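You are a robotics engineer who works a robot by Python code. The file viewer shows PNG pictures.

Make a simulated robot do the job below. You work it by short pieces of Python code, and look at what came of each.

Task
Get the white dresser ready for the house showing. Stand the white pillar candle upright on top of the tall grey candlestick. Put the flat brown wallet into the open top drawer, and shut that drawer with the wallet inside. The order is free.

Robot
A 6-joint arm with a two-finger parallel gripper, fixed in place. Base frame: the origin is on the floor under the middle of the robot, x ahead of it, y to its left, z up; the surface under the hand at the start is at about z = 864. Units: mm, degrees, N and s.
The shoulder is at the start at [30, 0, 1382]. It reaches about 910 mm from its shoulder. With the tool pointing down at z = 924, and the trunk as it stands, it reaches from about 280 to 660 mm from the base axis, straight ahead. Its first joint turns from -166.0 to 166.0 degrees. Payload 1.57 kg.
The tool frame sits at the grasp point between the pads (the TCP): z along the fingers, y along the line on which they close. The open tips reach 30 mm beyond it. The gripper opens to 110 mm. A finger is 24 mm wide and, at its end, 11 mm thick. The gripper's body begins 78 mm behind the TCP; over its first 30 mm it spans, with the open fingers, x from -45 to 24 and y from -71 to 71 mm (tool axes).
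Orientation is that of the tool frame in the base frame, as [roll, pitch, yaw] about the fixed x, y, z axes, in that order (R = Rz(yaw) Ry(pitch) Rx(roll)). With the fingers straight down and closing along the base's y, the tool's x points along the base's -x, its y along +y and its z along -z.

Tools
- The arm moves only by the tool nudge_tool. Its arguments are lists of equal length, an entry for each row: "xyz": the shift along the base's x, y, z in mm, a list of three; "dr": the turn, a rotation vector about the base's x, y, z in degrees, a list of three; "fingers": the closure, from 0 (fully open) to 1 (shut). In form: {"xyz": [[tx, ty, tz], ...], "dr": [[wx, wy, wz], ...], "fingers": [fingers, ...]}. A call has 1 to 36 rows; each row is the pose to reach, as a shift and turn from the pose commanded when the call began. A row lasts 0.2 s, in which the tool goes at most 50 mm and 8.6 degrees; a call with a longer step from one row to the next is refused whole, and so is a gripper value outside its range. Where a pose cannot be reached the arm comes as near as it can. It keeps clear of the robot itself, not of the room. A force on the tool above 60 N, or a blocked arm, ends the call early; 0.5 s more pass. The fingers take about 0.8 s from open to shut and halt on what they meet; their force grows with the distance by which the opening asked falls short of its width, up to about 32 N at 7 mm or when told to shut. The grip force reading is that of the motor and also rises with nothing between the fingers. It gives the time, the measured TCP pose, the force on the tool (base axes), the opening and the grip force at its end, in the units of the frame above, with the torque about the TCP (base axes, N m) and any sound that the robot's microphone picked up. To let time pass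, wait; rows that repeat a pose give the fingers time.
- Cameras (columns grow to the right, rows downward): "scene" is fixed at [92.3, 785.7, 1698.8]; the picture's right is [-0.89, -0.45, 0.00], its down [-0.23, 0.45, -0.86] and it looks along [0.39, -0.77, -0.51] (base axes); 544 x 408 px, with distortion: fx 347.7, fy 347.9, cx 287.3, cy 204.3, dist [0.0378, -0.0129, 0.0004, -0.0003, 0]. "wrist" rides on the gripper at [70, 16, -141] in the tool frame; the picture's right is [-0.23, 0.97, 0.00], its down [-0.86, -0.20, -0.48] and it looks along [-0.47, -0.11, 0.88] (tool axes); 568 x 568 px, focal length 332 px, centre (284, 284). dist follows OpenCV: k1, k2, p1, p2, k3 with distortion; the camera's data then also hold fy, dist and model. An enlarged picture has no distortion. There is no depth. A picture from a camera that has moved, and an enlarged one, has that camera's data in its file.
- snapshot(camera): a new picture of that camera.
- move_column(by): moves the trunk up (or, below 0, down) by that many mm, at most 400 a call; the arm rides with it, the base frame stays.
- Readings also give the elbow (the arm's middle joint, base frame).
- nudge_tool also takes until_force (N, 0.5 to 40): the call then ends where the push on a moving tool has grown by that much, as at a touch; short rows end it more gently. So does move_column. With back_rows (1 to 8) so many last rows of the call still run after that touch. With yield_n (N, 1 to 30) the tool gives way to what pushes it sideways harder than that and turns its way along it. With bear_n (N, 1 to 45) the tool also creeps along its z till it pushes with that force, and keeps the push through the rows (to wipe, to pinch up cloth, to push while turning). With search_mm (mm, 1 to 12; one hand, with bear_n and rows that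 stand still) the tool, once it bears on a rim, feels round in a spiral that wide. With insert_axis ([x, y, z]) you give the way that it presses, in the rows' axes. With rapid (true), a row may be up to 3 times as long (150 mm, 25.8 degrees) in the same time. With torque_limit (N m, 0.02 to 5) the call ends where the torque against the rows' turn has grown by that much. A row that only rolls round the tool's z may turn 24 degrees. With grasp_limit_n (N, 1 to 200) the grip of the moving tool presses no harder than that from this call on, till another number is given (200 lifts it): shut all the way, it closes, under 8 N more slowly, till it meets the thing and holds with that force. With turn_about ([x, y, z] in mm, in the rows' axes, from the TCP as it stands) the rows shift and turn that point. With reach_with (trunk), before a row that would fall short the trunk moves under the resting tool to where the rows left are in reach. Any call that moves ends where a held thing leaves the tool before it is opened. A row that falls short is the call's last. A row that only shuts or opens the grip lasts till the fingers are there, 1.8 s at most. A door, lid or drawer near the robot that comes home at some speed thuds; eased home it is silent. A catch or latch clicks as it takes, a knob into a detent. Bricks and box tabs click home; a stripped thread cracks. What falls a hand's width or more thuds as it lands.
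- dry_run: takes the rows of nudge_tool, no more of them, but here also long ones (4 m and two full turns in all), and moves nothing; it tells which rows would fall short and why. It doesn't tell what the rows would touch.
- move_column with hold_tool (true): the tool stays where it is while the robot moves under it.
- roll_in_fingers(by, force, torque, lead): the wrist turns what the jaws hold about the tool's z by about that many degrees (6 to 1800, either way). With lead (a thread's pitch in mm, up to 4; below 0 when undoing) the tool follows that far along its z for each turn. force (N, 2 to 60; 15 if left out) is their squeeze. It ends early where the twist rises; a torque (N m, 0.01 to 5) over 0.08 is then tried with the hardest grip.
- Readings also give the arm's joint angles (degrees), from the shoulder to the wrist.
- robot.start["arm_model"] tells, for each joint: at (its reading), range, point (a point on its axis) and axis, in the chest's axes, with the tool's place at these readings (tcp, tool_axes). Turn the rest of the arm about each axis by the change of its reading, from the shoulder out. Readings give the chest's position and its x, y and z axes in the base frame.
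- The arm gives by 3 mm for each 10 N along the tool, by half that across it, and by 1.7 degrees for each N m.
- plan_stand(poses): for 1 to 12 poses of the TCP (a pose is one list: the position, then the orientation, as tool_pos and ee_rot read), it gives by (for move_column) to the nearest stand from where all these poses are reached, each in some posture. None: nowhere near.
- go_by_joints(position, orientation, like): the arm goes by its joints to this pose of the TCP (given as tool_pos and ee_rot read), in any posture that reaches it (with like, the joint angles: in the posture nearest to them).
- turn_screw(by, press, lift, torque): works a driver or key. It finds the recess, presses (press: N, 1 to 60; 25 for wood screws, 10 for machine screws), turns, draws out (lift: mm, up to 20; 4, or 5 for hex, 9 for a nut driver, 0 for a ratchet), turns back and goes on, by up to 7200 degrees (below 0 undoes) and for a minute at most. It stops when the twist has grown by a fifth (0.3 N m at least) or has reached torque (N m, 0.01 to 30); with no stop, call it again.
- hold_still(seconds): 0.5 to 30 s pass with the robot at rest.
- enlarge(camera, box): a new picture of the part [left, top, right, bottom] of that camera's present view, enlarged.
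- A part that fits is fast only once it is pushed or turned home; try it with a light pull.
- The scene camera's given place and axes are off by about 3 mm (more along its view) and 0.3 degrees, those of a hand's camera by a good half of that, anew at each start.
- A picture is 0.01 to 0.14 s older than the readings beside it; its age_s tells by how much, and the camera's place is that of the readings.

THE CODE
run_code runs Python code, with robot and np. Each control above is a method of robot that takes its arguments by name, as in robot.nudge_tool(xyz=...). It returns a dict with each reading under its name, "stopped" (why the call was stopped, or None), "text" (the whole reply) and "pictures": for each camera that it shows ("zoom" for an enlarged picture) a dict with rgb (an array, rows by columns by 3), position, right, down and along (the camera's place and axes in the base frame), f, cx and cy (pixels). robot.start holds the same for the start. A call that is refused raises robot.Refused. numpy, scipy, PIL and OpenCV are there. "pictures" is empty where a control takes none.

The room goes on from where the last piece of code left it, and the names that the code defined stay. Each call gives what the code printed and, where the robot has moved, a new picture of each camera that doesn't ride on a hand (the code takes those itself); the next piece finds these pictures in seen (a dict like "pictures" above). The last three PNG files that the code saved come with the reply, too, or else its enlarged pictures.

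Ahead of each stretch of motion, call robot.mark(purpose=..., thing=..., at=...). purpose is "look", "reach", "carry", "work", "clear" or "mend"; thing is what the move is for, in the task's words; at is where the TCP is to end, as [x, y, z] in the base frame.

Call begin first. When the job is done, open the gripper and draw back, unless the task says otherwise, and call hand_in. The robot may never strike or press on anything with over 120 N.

Request:
begin()

```text
The code runs in /workdir/runs/start0.
time: 0.0
tool_pos: [419.2, -242.1, 1501.8]
ee_rot: [-180.0, 0.0, 180.0]
force: [0.4, -0.3, 0.4]
wrist_torque: [-0.02, 0.02, 0.0]
width: 109.6
finger_force: 0.1
joint angles: [32.0, 18.6, 0.0, 69.1, -37.0, 112.8, -68.9]
elbow: [150.9, -75.5, 1696.8]
trunk travel left (down, up): [-375.0, 215.0]
chest position: [0.4, 0.5, 1381.8]
chest axes: [[1.0, 0.0, 0.0], [0.0, 1.0, 0.0], [0.0, 0.0, 1.0]]
at 0 s; pictures: scene
```

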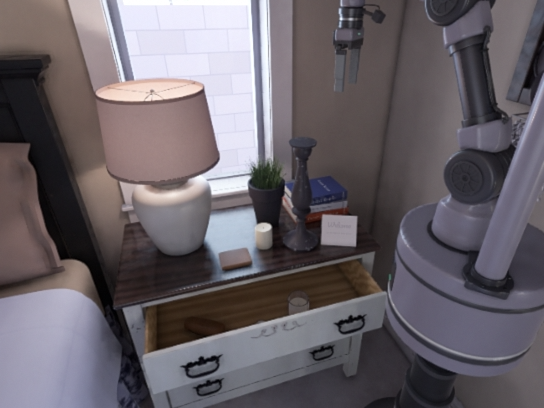

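```python
from PIL import Image
print({k:v for k,v in robot.start.items() if k!='pictures'})
for k,v in robot.start['pictures'].items(): print(k,{a:b for a,b in v.items() if a!='rgb'})
w0=robot.snapshot(camera='wrist')
print(w0.keys(), w0['text'])
print({a:b for a,b in w0['pictures']['wrist'].items() if a!='rgb'})
Image.fromarray(w0['pictures']['wrist']['rgb']).resize((1136,1136),Image.LANCZOS).save('w0.png')
z0=robot.enlarge(camera='scene',box=[200,125,380,280])
print({a:b for a,b in z0['pictures']['zoom'].items() if a!='rgb'}, z0['pictures']['zoom']['rgb'].shape)
Image.fromarray(z0['pictures']['zoom']['rgb']).save('z0.png')
z1=robot.enlarge(camera='scene',box=[105,200,405,408])
Image.fromarray(z1['pictures']['zoom']['rgb']).save('z1.png')
```

```text
{'stopped': None, 'text': 'time: 0.0\ntool_pos: [419.2, -242.1, 1501.8]\nee_rot: [-180.0, 0.0, 180.0]\nforce: [0.4, -0.3, 0.4]\nwrist_torque: [-0.02, 0.02, 0.0]\nwidth: 109.6\nfinger_force: 0.1\njoint angles: [32.0, 18.6, 0.0, 69.1, -37.0, 112.8, -68.9]\nelbow: [150.9, -75.5, 1696.8]\ntrunk travel left (down, up): [-375.0, 215.0]\nchest position: [0.4, 0.5, 1381.8]\nchest axes: [[1.0, 0.0, 0.0], [0.0, 1.0, 0.0], [0.0, 0.0, 1.0]]', 'time': 0.0, 'tool_pos': [419.2, -242.1, 1501.8], 'ee_rot': [-180.0, 0.0, 180.0], 'force': [0.4, -0.3, 0.4], 'wrist_torque': [-0.02, 0.02, 0.0], 'width': 109.6, 'finger_force': 0.1, 'joint angles': [32.0, 18.6, 0.0, 69.1, -37.0, 112.8, -68.9], 'elbow': [150.9, -75.5, 1696.8], 'trunk travel left (down, up)': [-375.0, 215.0], 'chest position': [0.4, 0.5, 1381.8], 'chest axes': [[1.0, 0.0, 0.0], [0.0, 1.0, 0.0], [0.0, 0.0, 1.0]], 'arm_model': {'at': [31.97, 18.6, 0.0, 69.09, -36.96, 112.79, -68.94], 'range': [[-164.0, 164.0], [-84.0, 118.0], [0.0, 0.0], [2.0, 147.0], [-164.0, 164.0], [-164.0, 164.0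], [-172.0, 172.0]], 'point': [[30.0, 0.0, -161.9], [30.0, 0.0, 0.0], [57.9, -17.4, 97.6], [152.2, -76.3, 313.6], [236.9, -129.1, 354.2], [419.5, -243.1, 362.9], [419.5, -243.1, 292.9]], 'axis': [[0.0, 0.0, -1.0], [0.5295, 0.8483, 0.0], [0.0, 0.0, 0.0], [0.5295, 0.8483, 0.0], [0.8476, -0.5291, 0.0404], [0.8082, 0.3112, -0.5001], [0.0001, 0.0, -1.0]], 'slides': [False, False, False, False, False, False, False], 'tcp': [419.5, -243.1, 119.9], 'tool_axes': [[-1.0, -0.0001, -0.0001], [-0.0001, 1.0, 0.0], [0.0001, 0.0, -1.0]]}}
scene {'position': array([  92.3,  785.7, 1698.8]), 'right': array([-0.8926, -0.4509,  0.    ]), 'down': array([-0.2296,  0.4545, -0.8606]), 'along': array([ 0.3881, -0.7682, -0.5092]), 'f': 347.7, 'cx': 287.3, 'cy': 204.3, 'fy': 347.9, 'dist': array([ 0.0378, -0.0129,  0.0004, -0.0003,  0.    ]), 'model': 'radial', 'age_s': 0.089}
wrist {'position': array([ 350.6, -228.9, 1644.9]), 'right': array([0.2275, 0.9738, 0.001 ]), 'down': array([ 0.8548, -0.2002,  0.4788]), 'along': array([ 0.4664, -0.108 , -0.8779]), 'f': 332.1, 'cx': 284.0, 'cy': 284.0, 'age_s': 0.083}
dict_keys(['stopped', 'text', 'taken', 'pictures']) taken
{'position': array([ 350.6, -228.9, 1644.9]), 'right': array([0.2275, 0.9738, 0.001 ]), 'down': array([ 0.8548, -0.2002,  0.4788]), 'along': array([ 0.4664, -0.108 , -0.8779]), 'f': 332.1, 'cx': 284.0, 'cy': 284.0, 'age_s': 0.083}
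{'position': array([  92.3,  785.7, 1698.8]), 'right': array([-0.8926, -0.4509,  0.    ]), 'down': array([-0.2296,  0.4545, -0.8606]), 'along': array([ 0.3881, -0.7682, -0.5092]), 'f': 920.9, 'cx': 264.7, 'cy': 209.4, 'age_s': 0.089} (410, 544, 3)
at 0 s; pictures: w0.png, z0.png, z1.png
```

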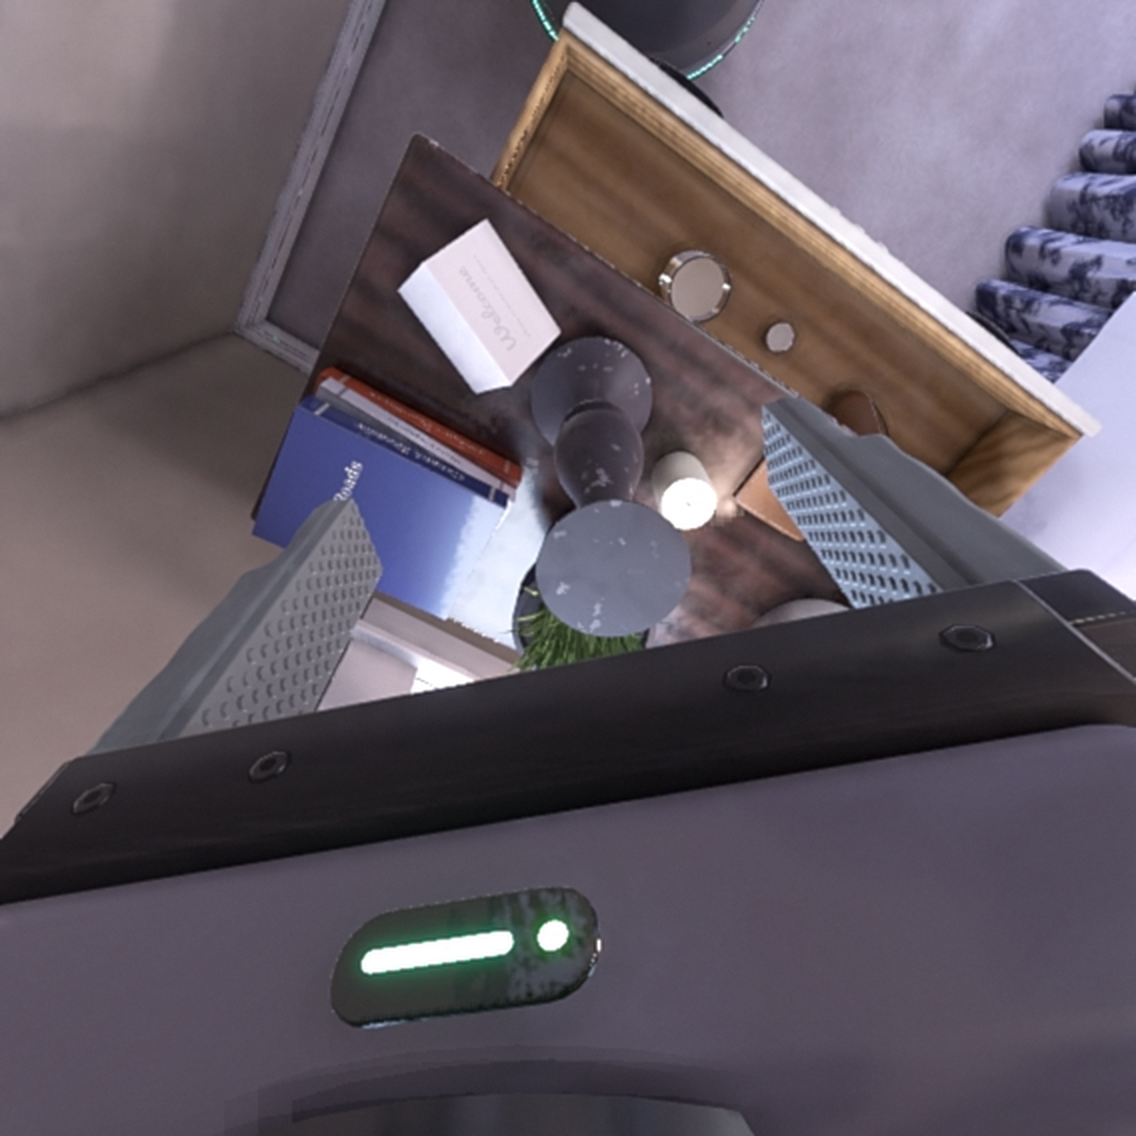

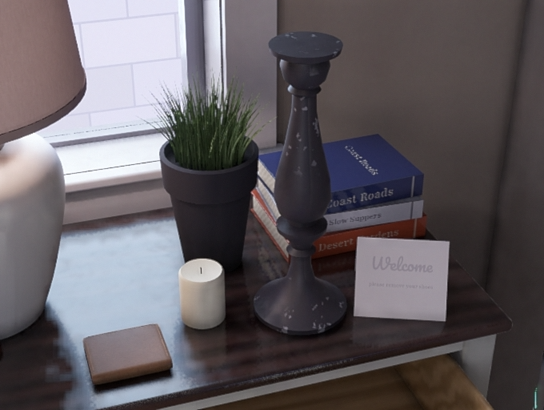

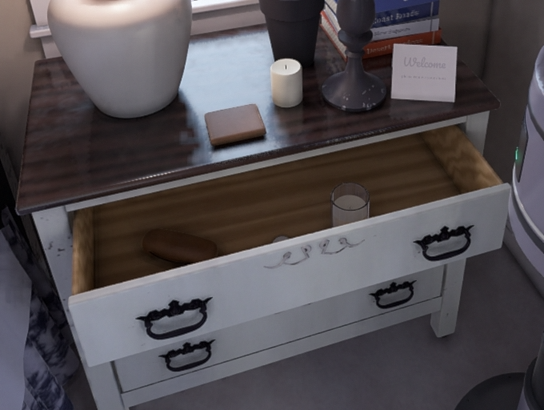

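```python
import cv2, copy
from scipy.spatial.transform import Rotation as Rot
def ray(p,u,v):
    if 'dist' in p and p.get('dist') is not None:
        K=np.array([[p['f'],0,p['cx']],[0,p.get('fy',p['f']),p['cy']],[0,0,1.]])
        x,y=cv2.undistortPoints(np.array([[[u,v]]],float),K,np.array(p['dist'],float))[0,0]
    else:
        x=(u-p['cx'])/p['f'];y=(v-p['cy'])/p.get('fy',p['f'])
    d=x*np.array(p['right'])+y*np.array(p['down'])+np.array(p['along'])
    return np.array(p['position'],float),d/np.linalg.norm(d)
def onz(p,u,v,z):
    o,d=ray(p,u,v);return o+d*(z-o[2])/d[2]
def tri(*obs):
    A=np.zeros((3,3));b=np.zeros(3);rs=[]
    for p,u,v in obs:
        o,d=ray(p,u,v);M=np.eye(3)-np.outer(d,d);A+=M;b+=M@o;rs.append((o,M))
    X=np.linalg.solve(A,b)
    return X.round(1),[round(float(np.linalg.norm(M@(X-o))),1) for o,M in rs]
def proj(p,X):
    X=np.atleast_2d(X)-np.array(p['position'])
    z=X@np.array(p['along']);x=X@np.array(p['right'])/z;y=X@np.array(p['down'])/z
    if 'dist' in p and p.get('dist') is not None:
        k1,k2,p1,p2,k3=p['dist'];r2=x*x+y*y;s=1+k1*r2+k2*r2*r2+k3*r2**3
        x,y=x*s+2*p1*x*y+p2*(r2+2*x*x),y*s+p1*(r2+2*y*y)+2*p2*x*y
    return np.c_[p['cx']+p['f']*x,p['cy']+p.get('fy',p['f'])*y]
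def zoom(cam,box,name=None,s=2):
    p=robot.enlarge(camera=cam,box=box)['pictures']['zoom']
    if name: save(p,name,s)
    return p
def save(p,name,s=2):
    im=Image.fromarray(p['rgb']);im.resize((im.width*s,im.height*s),Image.BICUBIC).save(name)
SA=zoom('scene',[210,205,310,280],'sa.png')
SB=zoom('scene',[255,128,345,195],'sb.png')
WA=zoom('wrist',[250,150,420,320],'wa.png')
W0=w0['pictures']['wrist'];S0=robot.start['pictures']['scene'];Z0=z0['pictures']['zoom'];Z1=z1['pictures']['zoom']
```

```text
at 0 s; pictures: sa.png, sb.png, wa.png
```

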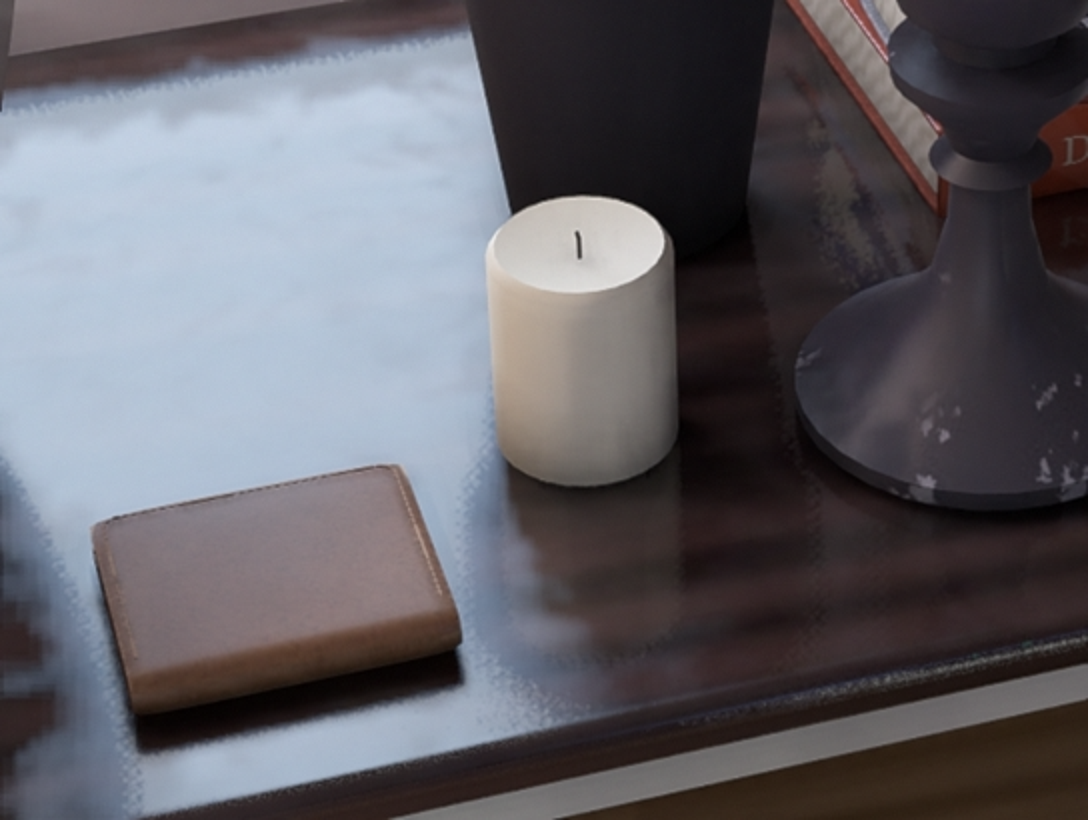

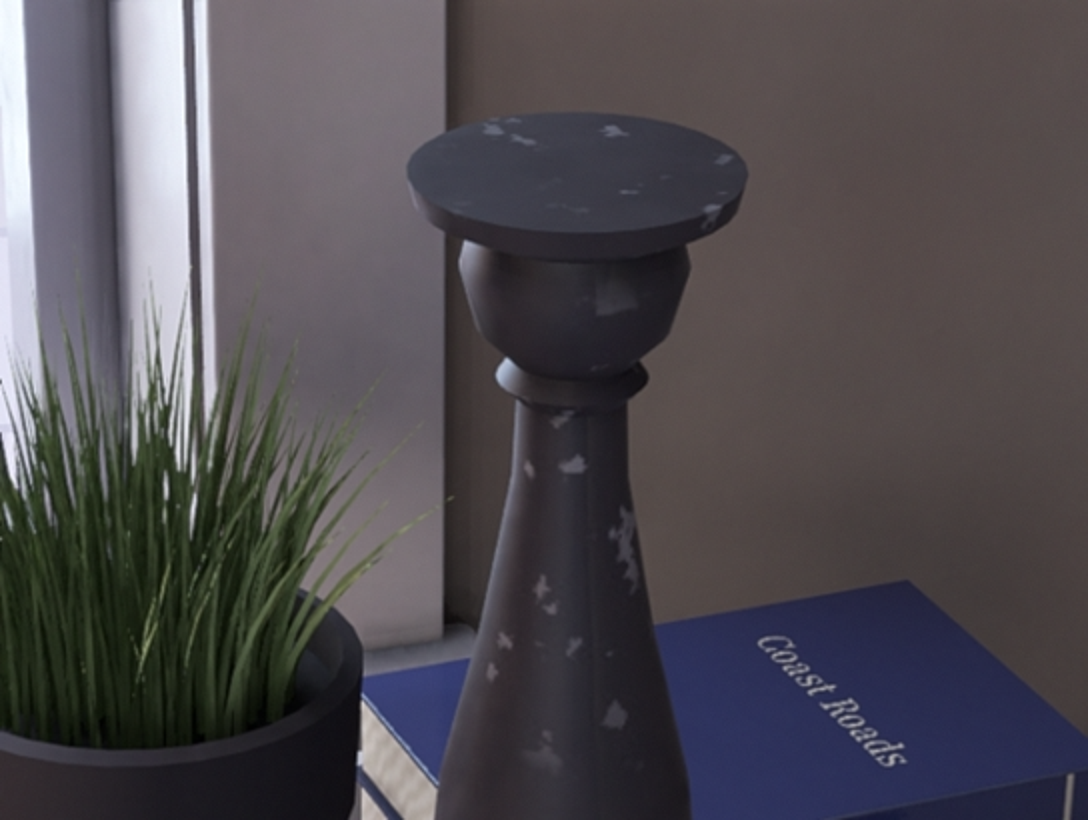

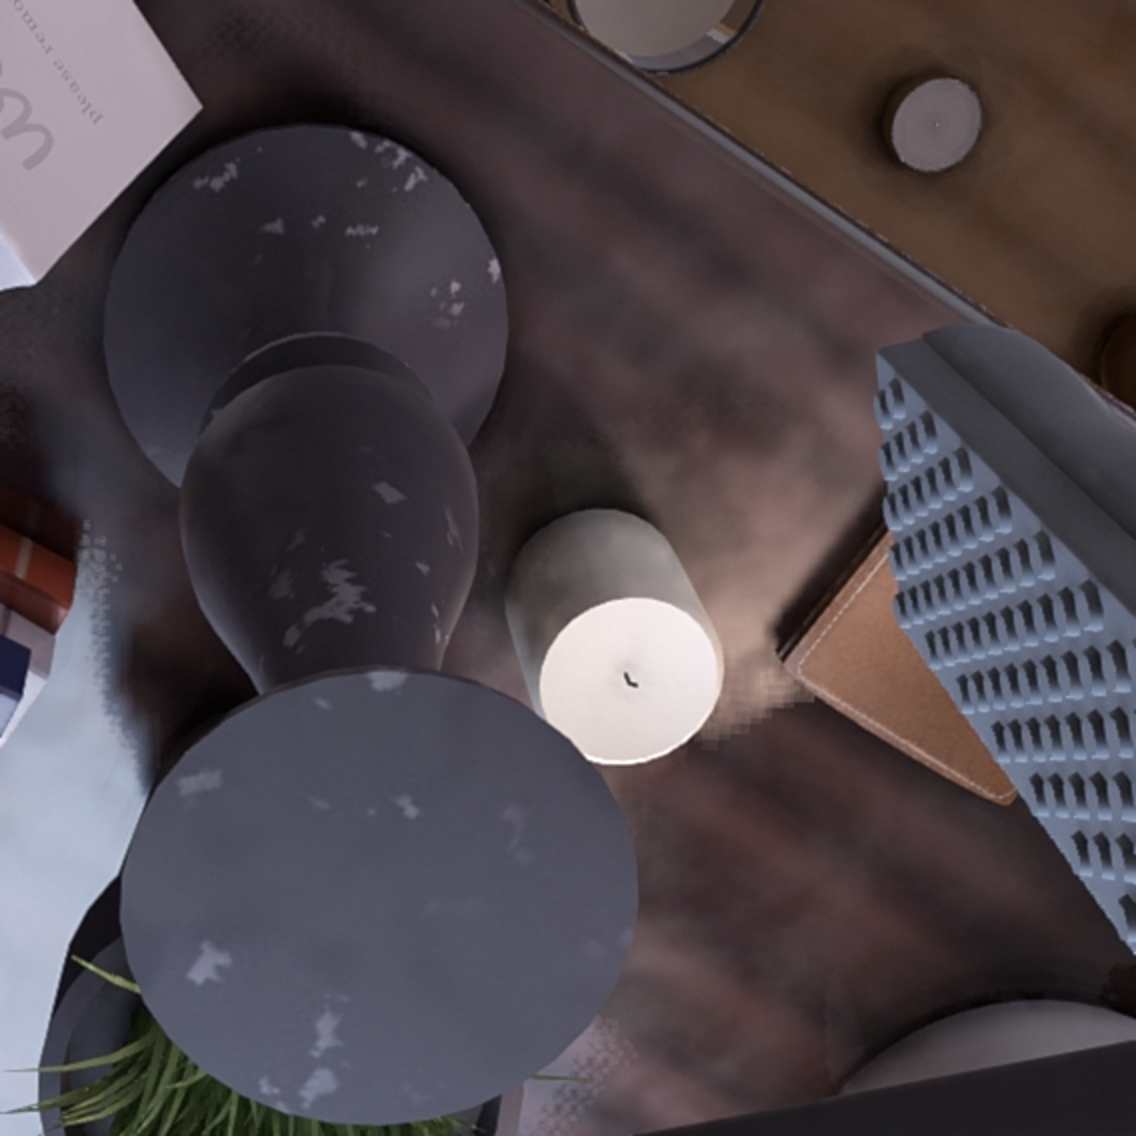

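```python
h=lambda u,v:((u+.5)/2-.5,(v+.5)/2-.5)
def o2(p,u,v): return (p,u/2,v/2)
print('wick base',tri(o2(SA,579,258),o2(WA,628,682)))
print('candle top centre',tri(o2(SA,579,244),o2(WA,630,681)))
print('stick top',tri(o2(SB,577,172),o2(WA,380,896)))
print('stick spot',tri(o2(SB,612,131),o2(WA,207,963)))
print('stick spot2',tri(o2(SB,724,159),o2(WA,200,782)))
print('stick spot3',tri(o2(SB,630,191),o2(WA,406,805)))
print('wallet back right',tri(o2(SA,400,465),o2(WA,783,664)))
print('wallet back left',tri(o2(SA,93,526),o2(WA,1010,805)))
print('top front right corner',tri((Z1,499,104),o2(W0,417,134)))
print('drawer front top right',tri((Z1,510,186),o2(W0,571,3)))
print('drawer front top left',tri((Z1,69,299),o2(W0,1100,430)))
print('glass top',tri((Z1,350,196),o2(W0,697,287)))
print('card',tri((Z0,357,237),o2(W0,510,386)),tri((Z0,449,241),o2(W0,399,290)),tri((Z0,446,321),o2(W0,486,220)),tri((Z0,354,317),o2(W0,561,333)))
for n,p,pts in [('top',Z1,[(499,104),(17,213),(36,61)]),('wallet',SA,[(200,232),(46,263),(68,358),(231,323)])]:
    print(n,[onz(p,u,v,864).round(0) for u,v in pts])
```

```text
wick base (array([ 676.3, -162.2,  934.6]), [1.2, 1.2])
candle top centre (array([ 674.6, -161.8,  940.7]), [0.0, 0.0])
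stick top (array([ 553.6, -245.9, 1277.3]), [0.9, 0.9])
stick spot (array([ 559.5, -281.2, 1277.5]), [0.1, 0.1])
stick spot2 (array([ 521.4, -273.5, 1278. ]), [0.0, 0.0])
stick spot3 (array([ 534.5, -237.6, 1278.2]), [0.1, 0.1])
wallet back right (array([712.8, -98.2, 872.9]), [0.7, 0.7])
wallet back left (array([789.2, -19.9, 874.7]), [0.7, 0.7])
top front right corner (array([ 257.3, -360.6,  850.3]), [2.7, 2.7])
drawer front top right (array([ 183.4, -183.9,  797.3]), [4.1, 4.1])
drawer front top left (array([760.3, 390.2, 798.9]), [1.5, 1.5])
glass top (array([481.6, -86.1, 720.7]), [3.6, 3.6])
card (array([ 496. , -322.9,  957.2]), [0.7, 0.7]) (array([ 381.1, -408.7,  934.8]), [3.0, 3.0]) (array([ 344.7, -314.8,  857.1]), [0.8, 0.8]) (array([ 472.5, -264.7,  854.8]), [0.0, 0.0])
top [array([ 257., -341.,  864.]), array([922., 336., 864.]), array([1271.,  -13.,  864.])]
wallet [array([ 721., -108.,  864.]), array([798., -30., 864.]), array([725.,  44., 864.]), array([648., -34., 864.])]
at 0 s; pictures: none, as the robot has not moved
```

```python
SC=zoom('scene',[255,270,345,345],'sc.png')
WB=zoom('wrist',[310,100,460,230],'wb.png')
SD=zoom('scene',[310,225,410,345],'sd.png')
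```

```text
at 0 s; pictures: sc.png, wb.png, sd.png
```

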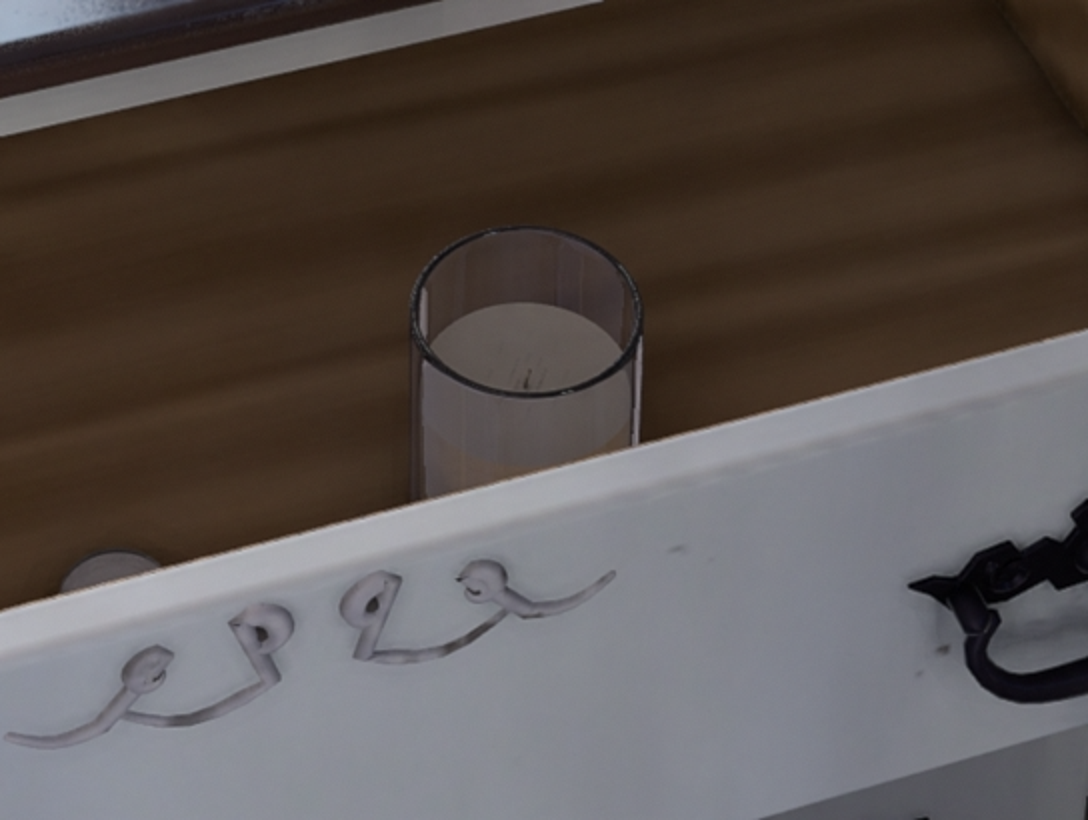

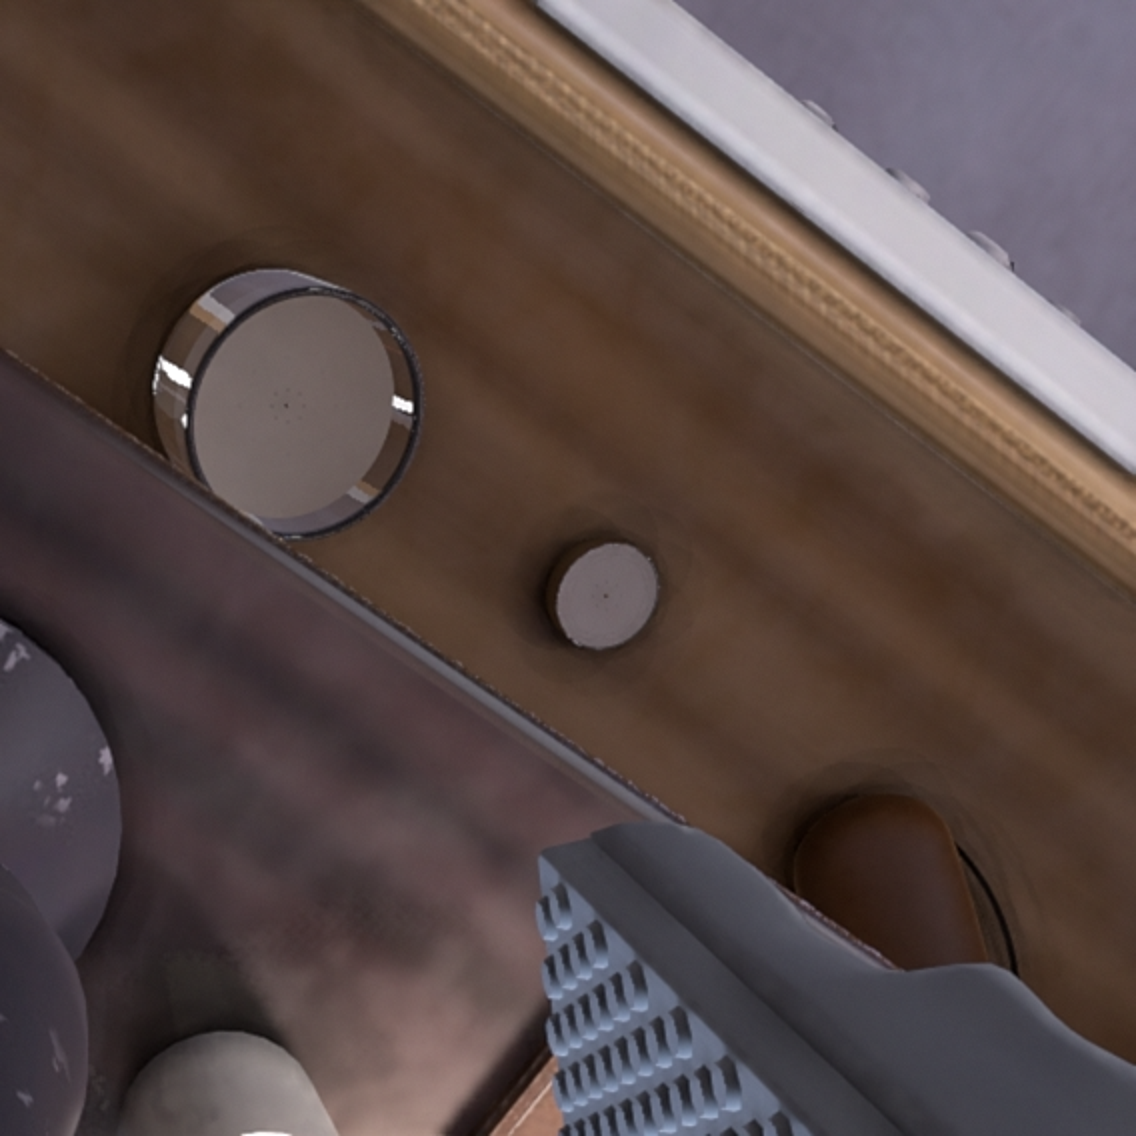

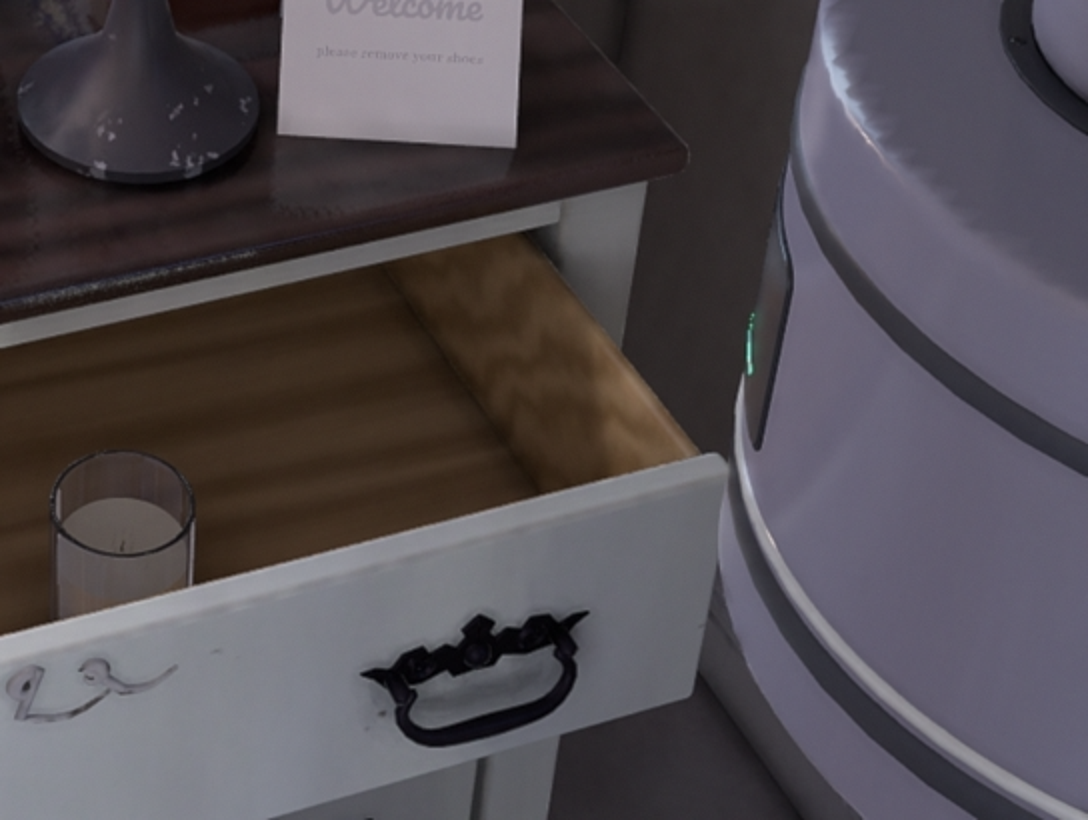

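```python
WC=zoom('wrist',[190,0,330,140],'wc.png')
WD=zoom('wrist',[420,150,568,290],'wd.png')
SE=zoom('scene',[105,280,245,408],'se.png')
```

```text
at 0 s; pictures: wc.png, wd.png, se.png
```

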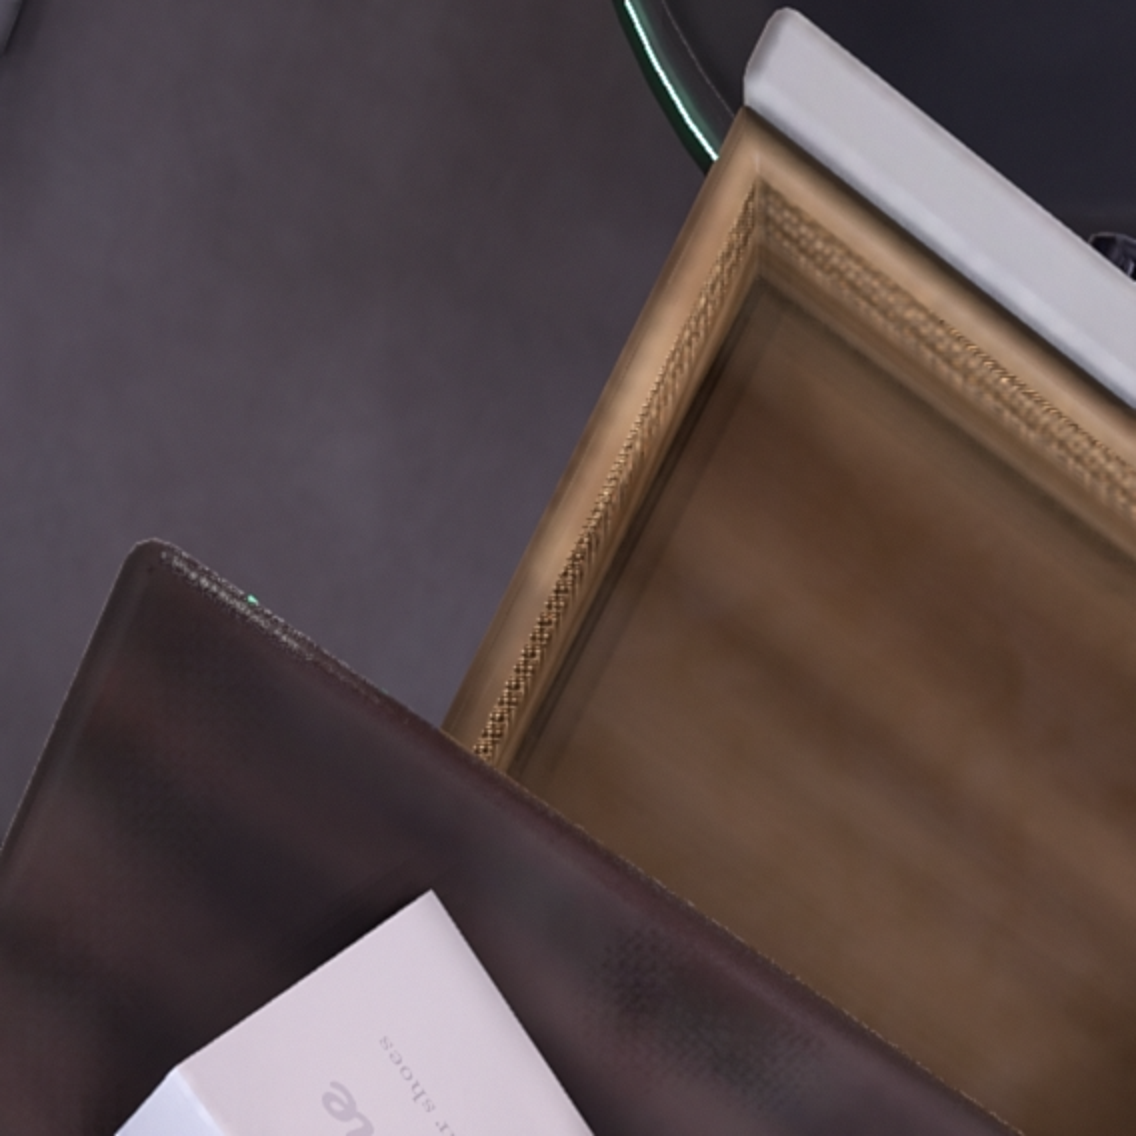

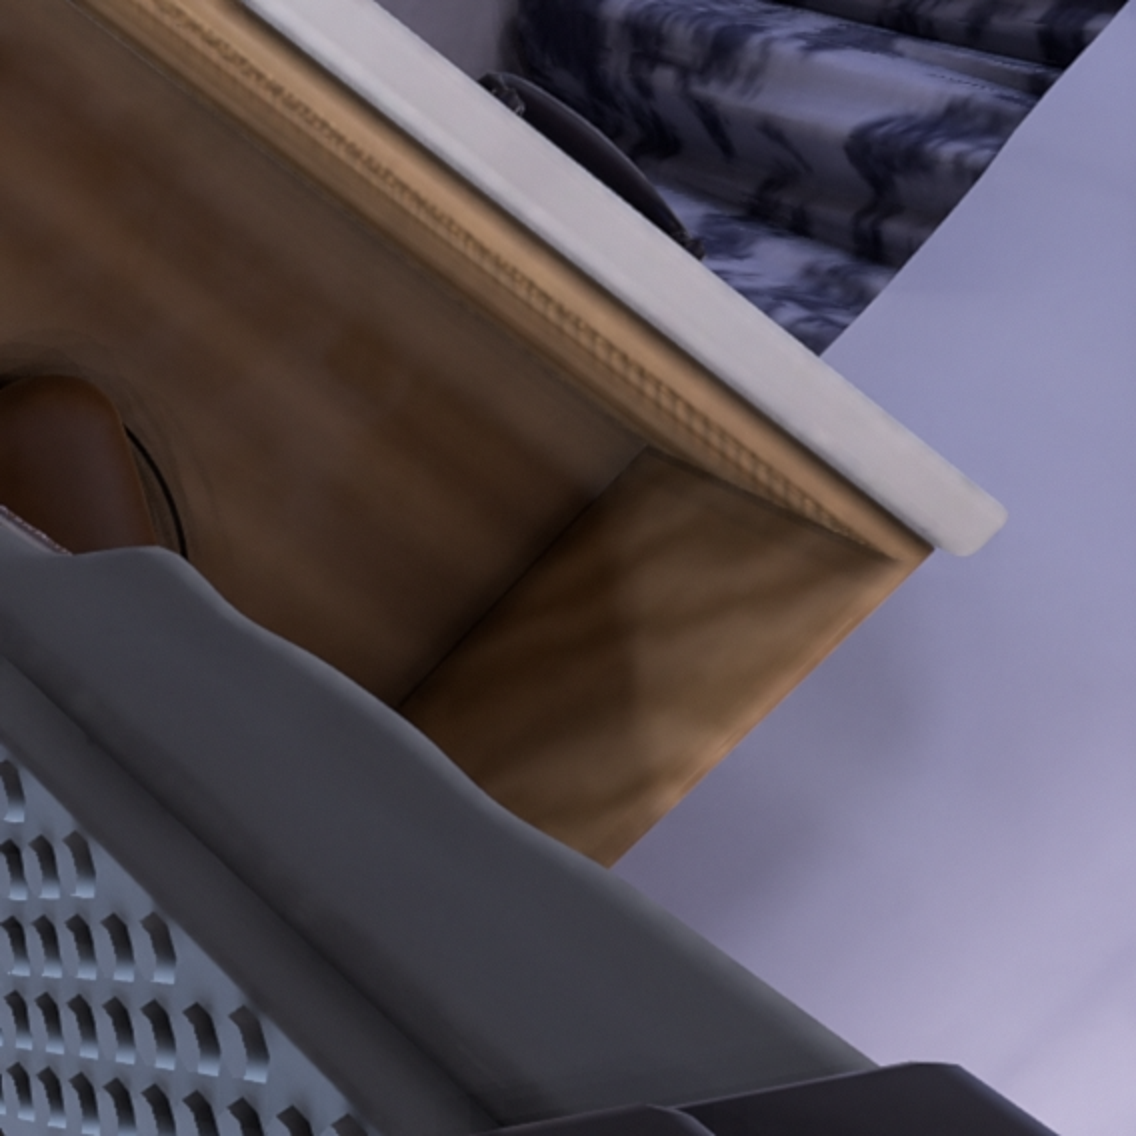

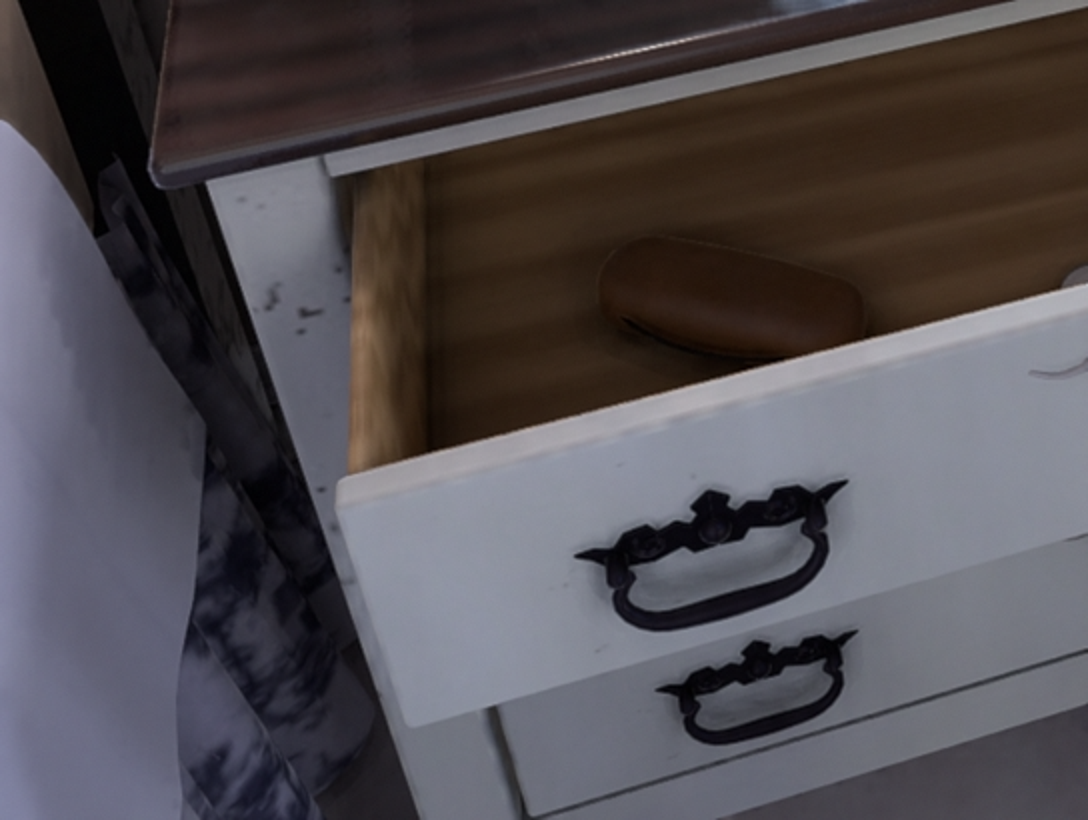

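```python
A=tri(o2(SD,725,462),o2(WC,787,8));B=tri(o2(SE,338,503),o2(WD,1008,515))
print('front outer top R,L',A,B)
A2=tri(o2(SD,713,453),o2(WC,745,95));B2=tri(o2(SE,338,480),o2(WD,968,558))
print('front inner top',A2,B2)
print('top corner',tri(o2(SD,690,153),o2(WC,148,537)))
print('glass rim',tri(o2(SC,527,311),o2(WB,304,413)),'wax',tri(o2(SC,527,388),o2(WB,287,405)))
print('tealight',tri(o2(SC,112,585),o2(WB,605,596)))
print('card corner',tri(o2(SD,516,148),o2(WC,432,890)),tri(o2(SD,278,134),o2(WA,203,105)))
u=(B[0]-A[0]);u[2]=0;u/=np.linalg.norm(u);n=np.array([-u[1],u[0],0]);print(u,n,np.degrees(np.arctan2(u[1],u[0])))
def D(X): X=np.array(X);return np.array([X@u,X@n,X[2]]).round(1)
def Bs(a,b,z): return a*u+b*n+np.array([0,0,z])
def onn(p,uu,vv,nn):
    o,d=ray(p,uu,vv);return o+d*(nn-o@n)/(d@n)
def onu(p,uu,vv,nn):
    o,d=ray(p,uu,vv);return o+d*(nn-o@u)/(d@u)
print(D(A[0]),D(B[0]),D(A2[0]),D(B2[0]))
nf=(D(A[0])[1]+D(B[0])[1])/2
print('front bottom',D(onn(*o2(SD,692,697),nf)),D(onn(*o2(SE,408,727),nf)))
print('handles',[D(onn(*o2(*q),nf)) for q in [(SD,361,673),(SD,590,611),(SD,440,745),(SE,575,556),(SE,848,480),(SE,670,630)]])
print('ornament',[D(onn(*o2(SC,*q),nf)) for q in [(5,738),(615,572),(380,660),(380,572)]])
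for z in (850,855): print('top edge',z,[D(onz(*o2(*q),z)) for q in [(WC,170,543),(WC,1020,1132),(WB,0,350),(WB,690,825),(SE,150,165),(SD,690,153)]])
print('wallet',[D(onz(*o2(SA,*q),874)) for q in [(400,465),(93,526),(130,682),(456,612)]], [D(onz(*o2(SA,*q),856)) for q in [(138,716),(461,645)]])
print('candle',D([675.5,-162,940]),'stick',D([553.6,-245.9,1278]))
```

```text
front outer top R,L (array([ 183.6, -181.2,  801.3]), [3.6, 3.6]) (array([756.8, 394.7, 796. ]), [1.3, 1.3])
front inner top (array([ 193.7, -195.1,  791. ]), [1.7, 1.7]) (array([769.6, 384.8, 793.3]), [0.1, 0.1])
top corner (array([ 255. , -360.5,  853.2]), [1.5, 1.5])
glass rim (array([482.6, -83.2, 723.2]), [1.5, 1.5]) wax (array([482.9, -83.2, 686.5]), [0.5, 0.5])
tealight (array([583. ,  30.5, 651.8]), [2.0, 2.0])
card corner (array([ 344.7, -314. ,  857.5]), [1.2, 1.2]) (array([ 471.4, -264.2,  857.7]), [1.1, 1.1])
[0.70544337 0.70876629 0.        ] [-0.70876629  0.70544337  0.        ] 45.13462563744941
[   1.1 -258.   801.3] [ 813.6 -258.   796. ] [  -1.6 -274.9  791. ] [ 815.6 -274.   793.3]
front bottom [  -3.3 -258.   621.7] [ 815.9 -258.   626. ]
handles [array([ 204.9, -258. ,  717.6]), array([  72.9, -258. ,  716.6]), array([ 153.4, -258. ,  642.8]), array([ 722.9, -258. ,  717.4]), array([ 591.7, -258. ,  717.8]), array([ 688.1, -258. ,  642.2])]
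ornament [array([ 497.5, -258. ,  759.8]), array([ 306.7, -258. ,  760.5]), array([ 382.2, -258. ,  749.6]), array([ 382.1, -258. ,  788.1])]
top edge 850 [array([ -72.5, -432.7,  850. ]), array([ 182.5, -433.1,  850. ]), array([ 168.1, -434.1,  850. ]), array([ 430.3, -433.8,  850. ]), array([ 895.9, -444.7,  850. ]), array([ -76.8, -439.1,  850. ])]
top edge 855 [array([ -71.5, -432.6,  855. ]), array([ 181.9, -432.9,  855. ]), array([ 167.6, -434. ,  855. ]), array([ 428.1, -433.7,  855. ]), array([ 894.2, -439.2,  855. ]), array([ -72.7, -433.6,  855. ])]
wallet [array([ 433.9, -573.7,  874. ]), array([ 542.1, -573.5,  874. ]), array([ 543. , -488.5,  874. ]), array([ 433.6, -489.4,  874. ])] [array([ 541.5, -492.1,  856. ]), array([ 431.9, -493.4,  856. ])]
candle [ 361.7 -593.1  940. ] stick [ 216.2 -565.8 1278. ]
at 0 s; pictures: none, as the robot has not moved
```

```python
SG=zoom('scene',[295,0,425,98],'sg.png')
SH=zoom('scene',[80,60,330,270],'sh.png')
SI=zoom('scene',[330,0,544,408],'si.png')
for q in [(386,310),(396,250)]:
    o,d=ray(S0,*q);t=-(o[:2]@d[:2])/(d[:2]@d[:2]);P=o+t*d;print('trunk',P.round(),np.hypot(*P[:2]))
for q in [(720,540),(735,400),(762,250)]:
    o,d=ray(*o2(SD,*q));t=-(o[:2]@d[:2])/(d[:2]@d[:2]);P=o+t*d;print('trunk',P.round(),np.hypot(*P[:2]))
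```

```text
trunk [160.  14. 916.] 161.0086484541876
trunk [ 165.   16. 1135.] 165.6967083371412
trunk [164.  15. 939.] 164.51417449371084
trunk [ 169.   17. 1018.] 169.44037702540143
trunk [ 170.   17. 1096.] 170.35392034264456
at 0 s; pictures: sg.png, sh.png, si.png
```

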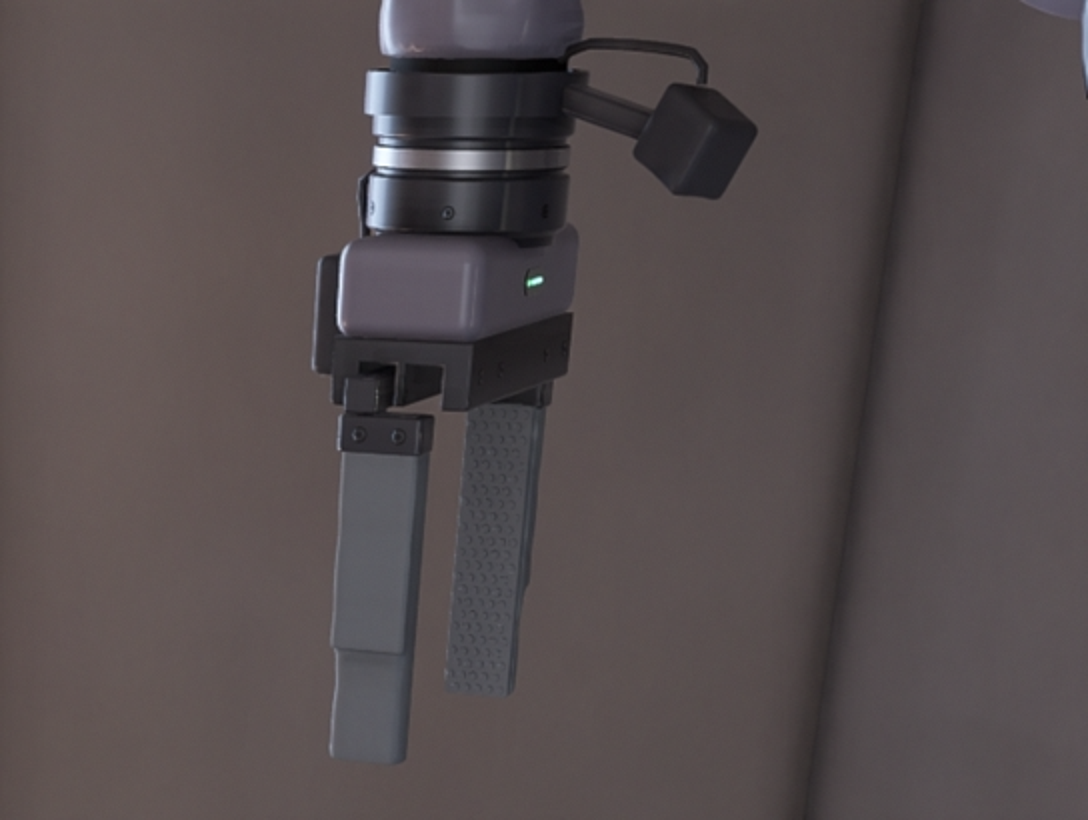

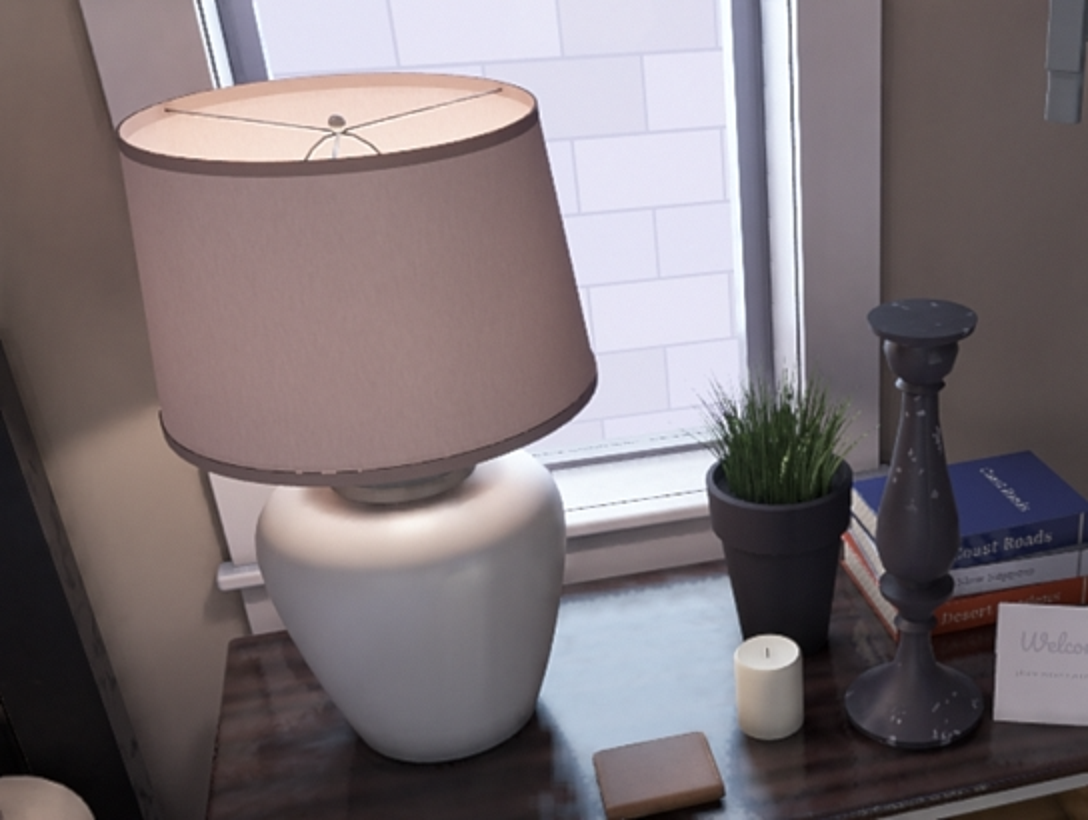

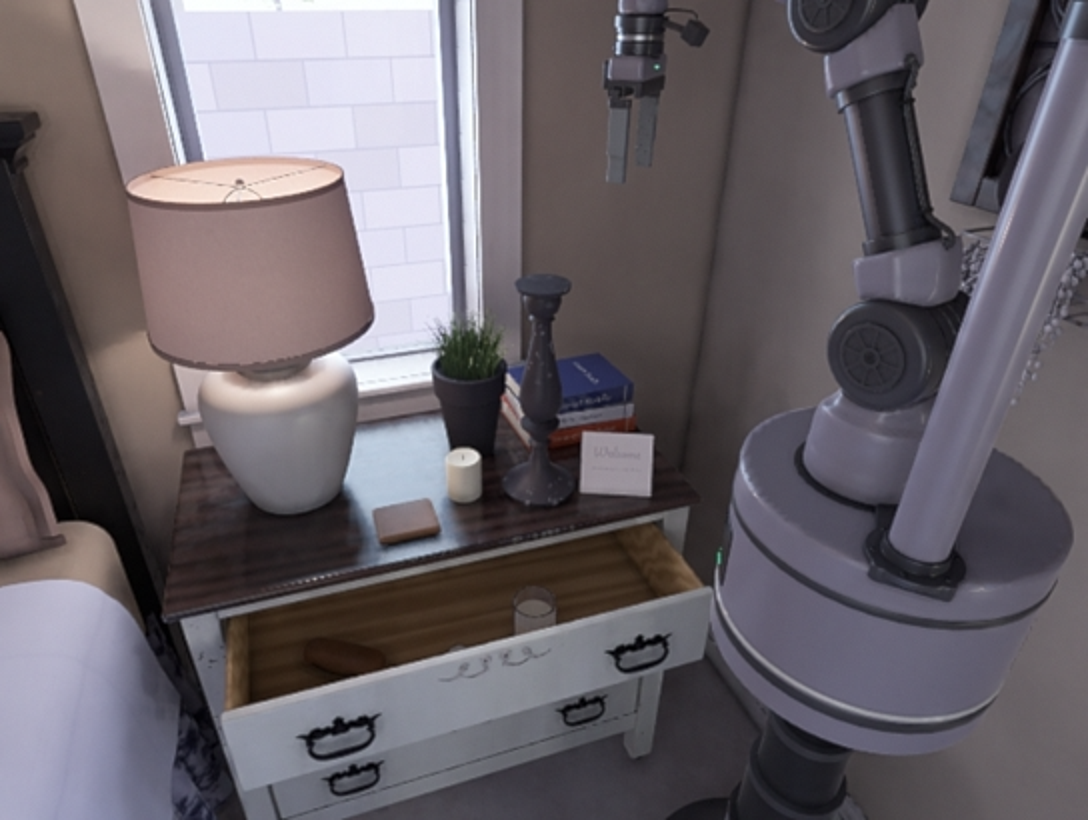

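```python
T0=np.array(robot.start['tool_pos'])
def ony(p,uu,vv,y):
    o,d=ray(p,uu,vv);return o+d*(y-o[1])/d[1]
def tl(q,yt):
    X=ony(*o2(SG,*q),T0[1]+yt)-T0;return (np.array([-X[0],X[1],-X[2]])).round()
print('tip near',tl((331,756),66),tl((403,762),66),'tip far',tl((445,693),-55),tl((512,694),-55))
for yt in (50,55,60,65): print(yt,'body near',tl((332,403),yt),tl((466,408),yt),tl((340,240),yt),tl((475,245),yt),'far',tl((569,372),-yt),tl((579,227),-yt))
print('side box',tl((312,370),20),tl((318,257),20))
print('flange',tl((365,90),0),tl((572,90),0),tl((381,30),0),tl((583,25),0))
print('cam',[tl(q,yt) for q,yt in [((634,152),25),((672,84),28),((735,121),35),((757,128),5),((720,197),5),((680,194),30),((700,55),16)]])
# lamp
for q in [(430,762),(352,735),(537,705)]: print('lamp base',D(onz(*o2(SH,*q),857)))
for nn in (-660,-690,-720): print(nn,'finial',D(onn(*o2(SH,336,121),nn)),'shade',[D(onn(*o2(SH,*q),nn)) for q in [(160,420),(597,372),(118,133),(538,102)]],'belly',D(onn(*o2(SH,566,530),nn)))
print('pot',[D(onz(*o2(SH,*q),857)) for q in [(800,655)]], [D(onn(*o2(SH,*q),-750)) for q in [(707,475),(852,470),(780,370)]])
# candle
c=np.array([675.5,-162,0])
def axd(p,uu,vv,c):
    o,d=ray(p,uu,vv);t=((c-o)[:2]@d[:2])/(d[:2]@d[:2]);P=o+t*d;return round(np.hypot(*(P-c)[:2]),1),round(P[2])
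print('candle r',axd(*o2(SA,486,265),c),axd(*o2(SA,675,255),c),axd(*o2(SA,497,440),c),axd(*o2(SA,678,430),c))
print('candle foot',onz(*o2(SA,588,487),857), np.hypot(*(onz(*o2(SA,588,487),857)-c)[:2]))
s=np.array([553.6,-245.9,0])
print('stick r',[axd(*o2(SB,*q),s) for q in [(407,172),(748,172)]],[axd(*o2(SH,*q),s) for q in [(877,545),(958,545),(845,705),(983,705)]])
```

```text
tip near [-10.  66.  30.] [15. 66. 29.] tip far [-10. -55.  32.] [ 15. -55.  30.]
50 body near [-23.  50. -77.] [ 22.  50. -78.] [ -24.   50. -124.] [  20.   50. -124.] far [ 26. -50. -79.] [  24.  -50. -123.]
55 body near [-22.  55. -77.] [ 23.  55. -78.] [ -22.   55. -124.] [  22.   55. -124.] far [ 24. -55. -78.] [  23.  -55. -123.]
60 body near [-20.  60. -78.] [ 25.  60. -79.] [ -21.   60. -125.] [  23.   60. -125.] far [ 23. -60. -77.] [  21.  -60. -122.]
65 body near [-18.  65. -78.] [ 26.  65. -79.] [ -19.   65. -125.] [  25.   65. -125.] far [ 22. -65. -77.] [  20.  -65. -122.]
side box [-42.  20. -83.] [ -42.   20. -116.]
flange [ -37.    0. -164.] [  32.    0. -165.] [ -33.    0. -181.] [  33.    0. -182.]
cam [array([  60.,   25., -149.]), array([  70.,   28., -168.]), array([  92.,   35., -158.]), array([  92.,    5., -155.]), array([  83.,    5., -136.]), array([  77.,   30., -138.]), array([  75.,   16., -175.])]
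lamp base [ 692.7 -631.2  857. ]
lamp base [ 764.2 -699.6  857. ]
lamp base [ 583.  -692.2  857. ]
-660 finial [ 667.7 -660.  1456.3] shade [array([ 846.5, -660. , 1230.3]), array([ 489.9, -660. , 1225.5]), array([ 820.1, -660. , 1458.4]), array([ 513.8, -660. , 1460.2])] belly [ 534.2 -660.  1072. ]
-690 finial [ 668.9 -690.  1450. ] shade [array([ 852.4, -690. , 1218. ]), array([ 486.5, -690. , 1213.2]), array([ 825.3, -690. , 1452.2]), array([ 511. , -690. , 1453.9])] belly [ 531.9 -690.  1055.6]
-720 finial [ 670.1 -720.  1443.6] shade [array([ 858.3, -720. , 1205.8]), array([ 483. , -720. , 1200.8]), array([ 830.4, -720. , 1445.9]), array([ 508.2, -720. , 1447.7])] belly [ 529.6 -720.  1039.2]
pot [array([ 300.8, -694.1,  857. ])] [array([ 379.2, -750. , 1061.6]), array([ 222.5, -750. , 1042.5]), array([ 298.1, -750. , 1166.8])]
candle r (np.float64(32.4), 934) (np.float64(34.5), 934) (np.float64(32.1), 856) (np.float64(33.9), 857)
candle foot [ 658.59920032 -134.88700669  857.        ] 31.949200866505063
stick r [(np.float64(48.8), 1278), (np.float64(47.1), 1279)] [(np.float64(38.9), 1049), (np.float64(38.3), 1051), (np.float64(70.7), 861), (np.float64(70.4), 866)]
at 0 s; pictures: none, as the robot has not moved
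```

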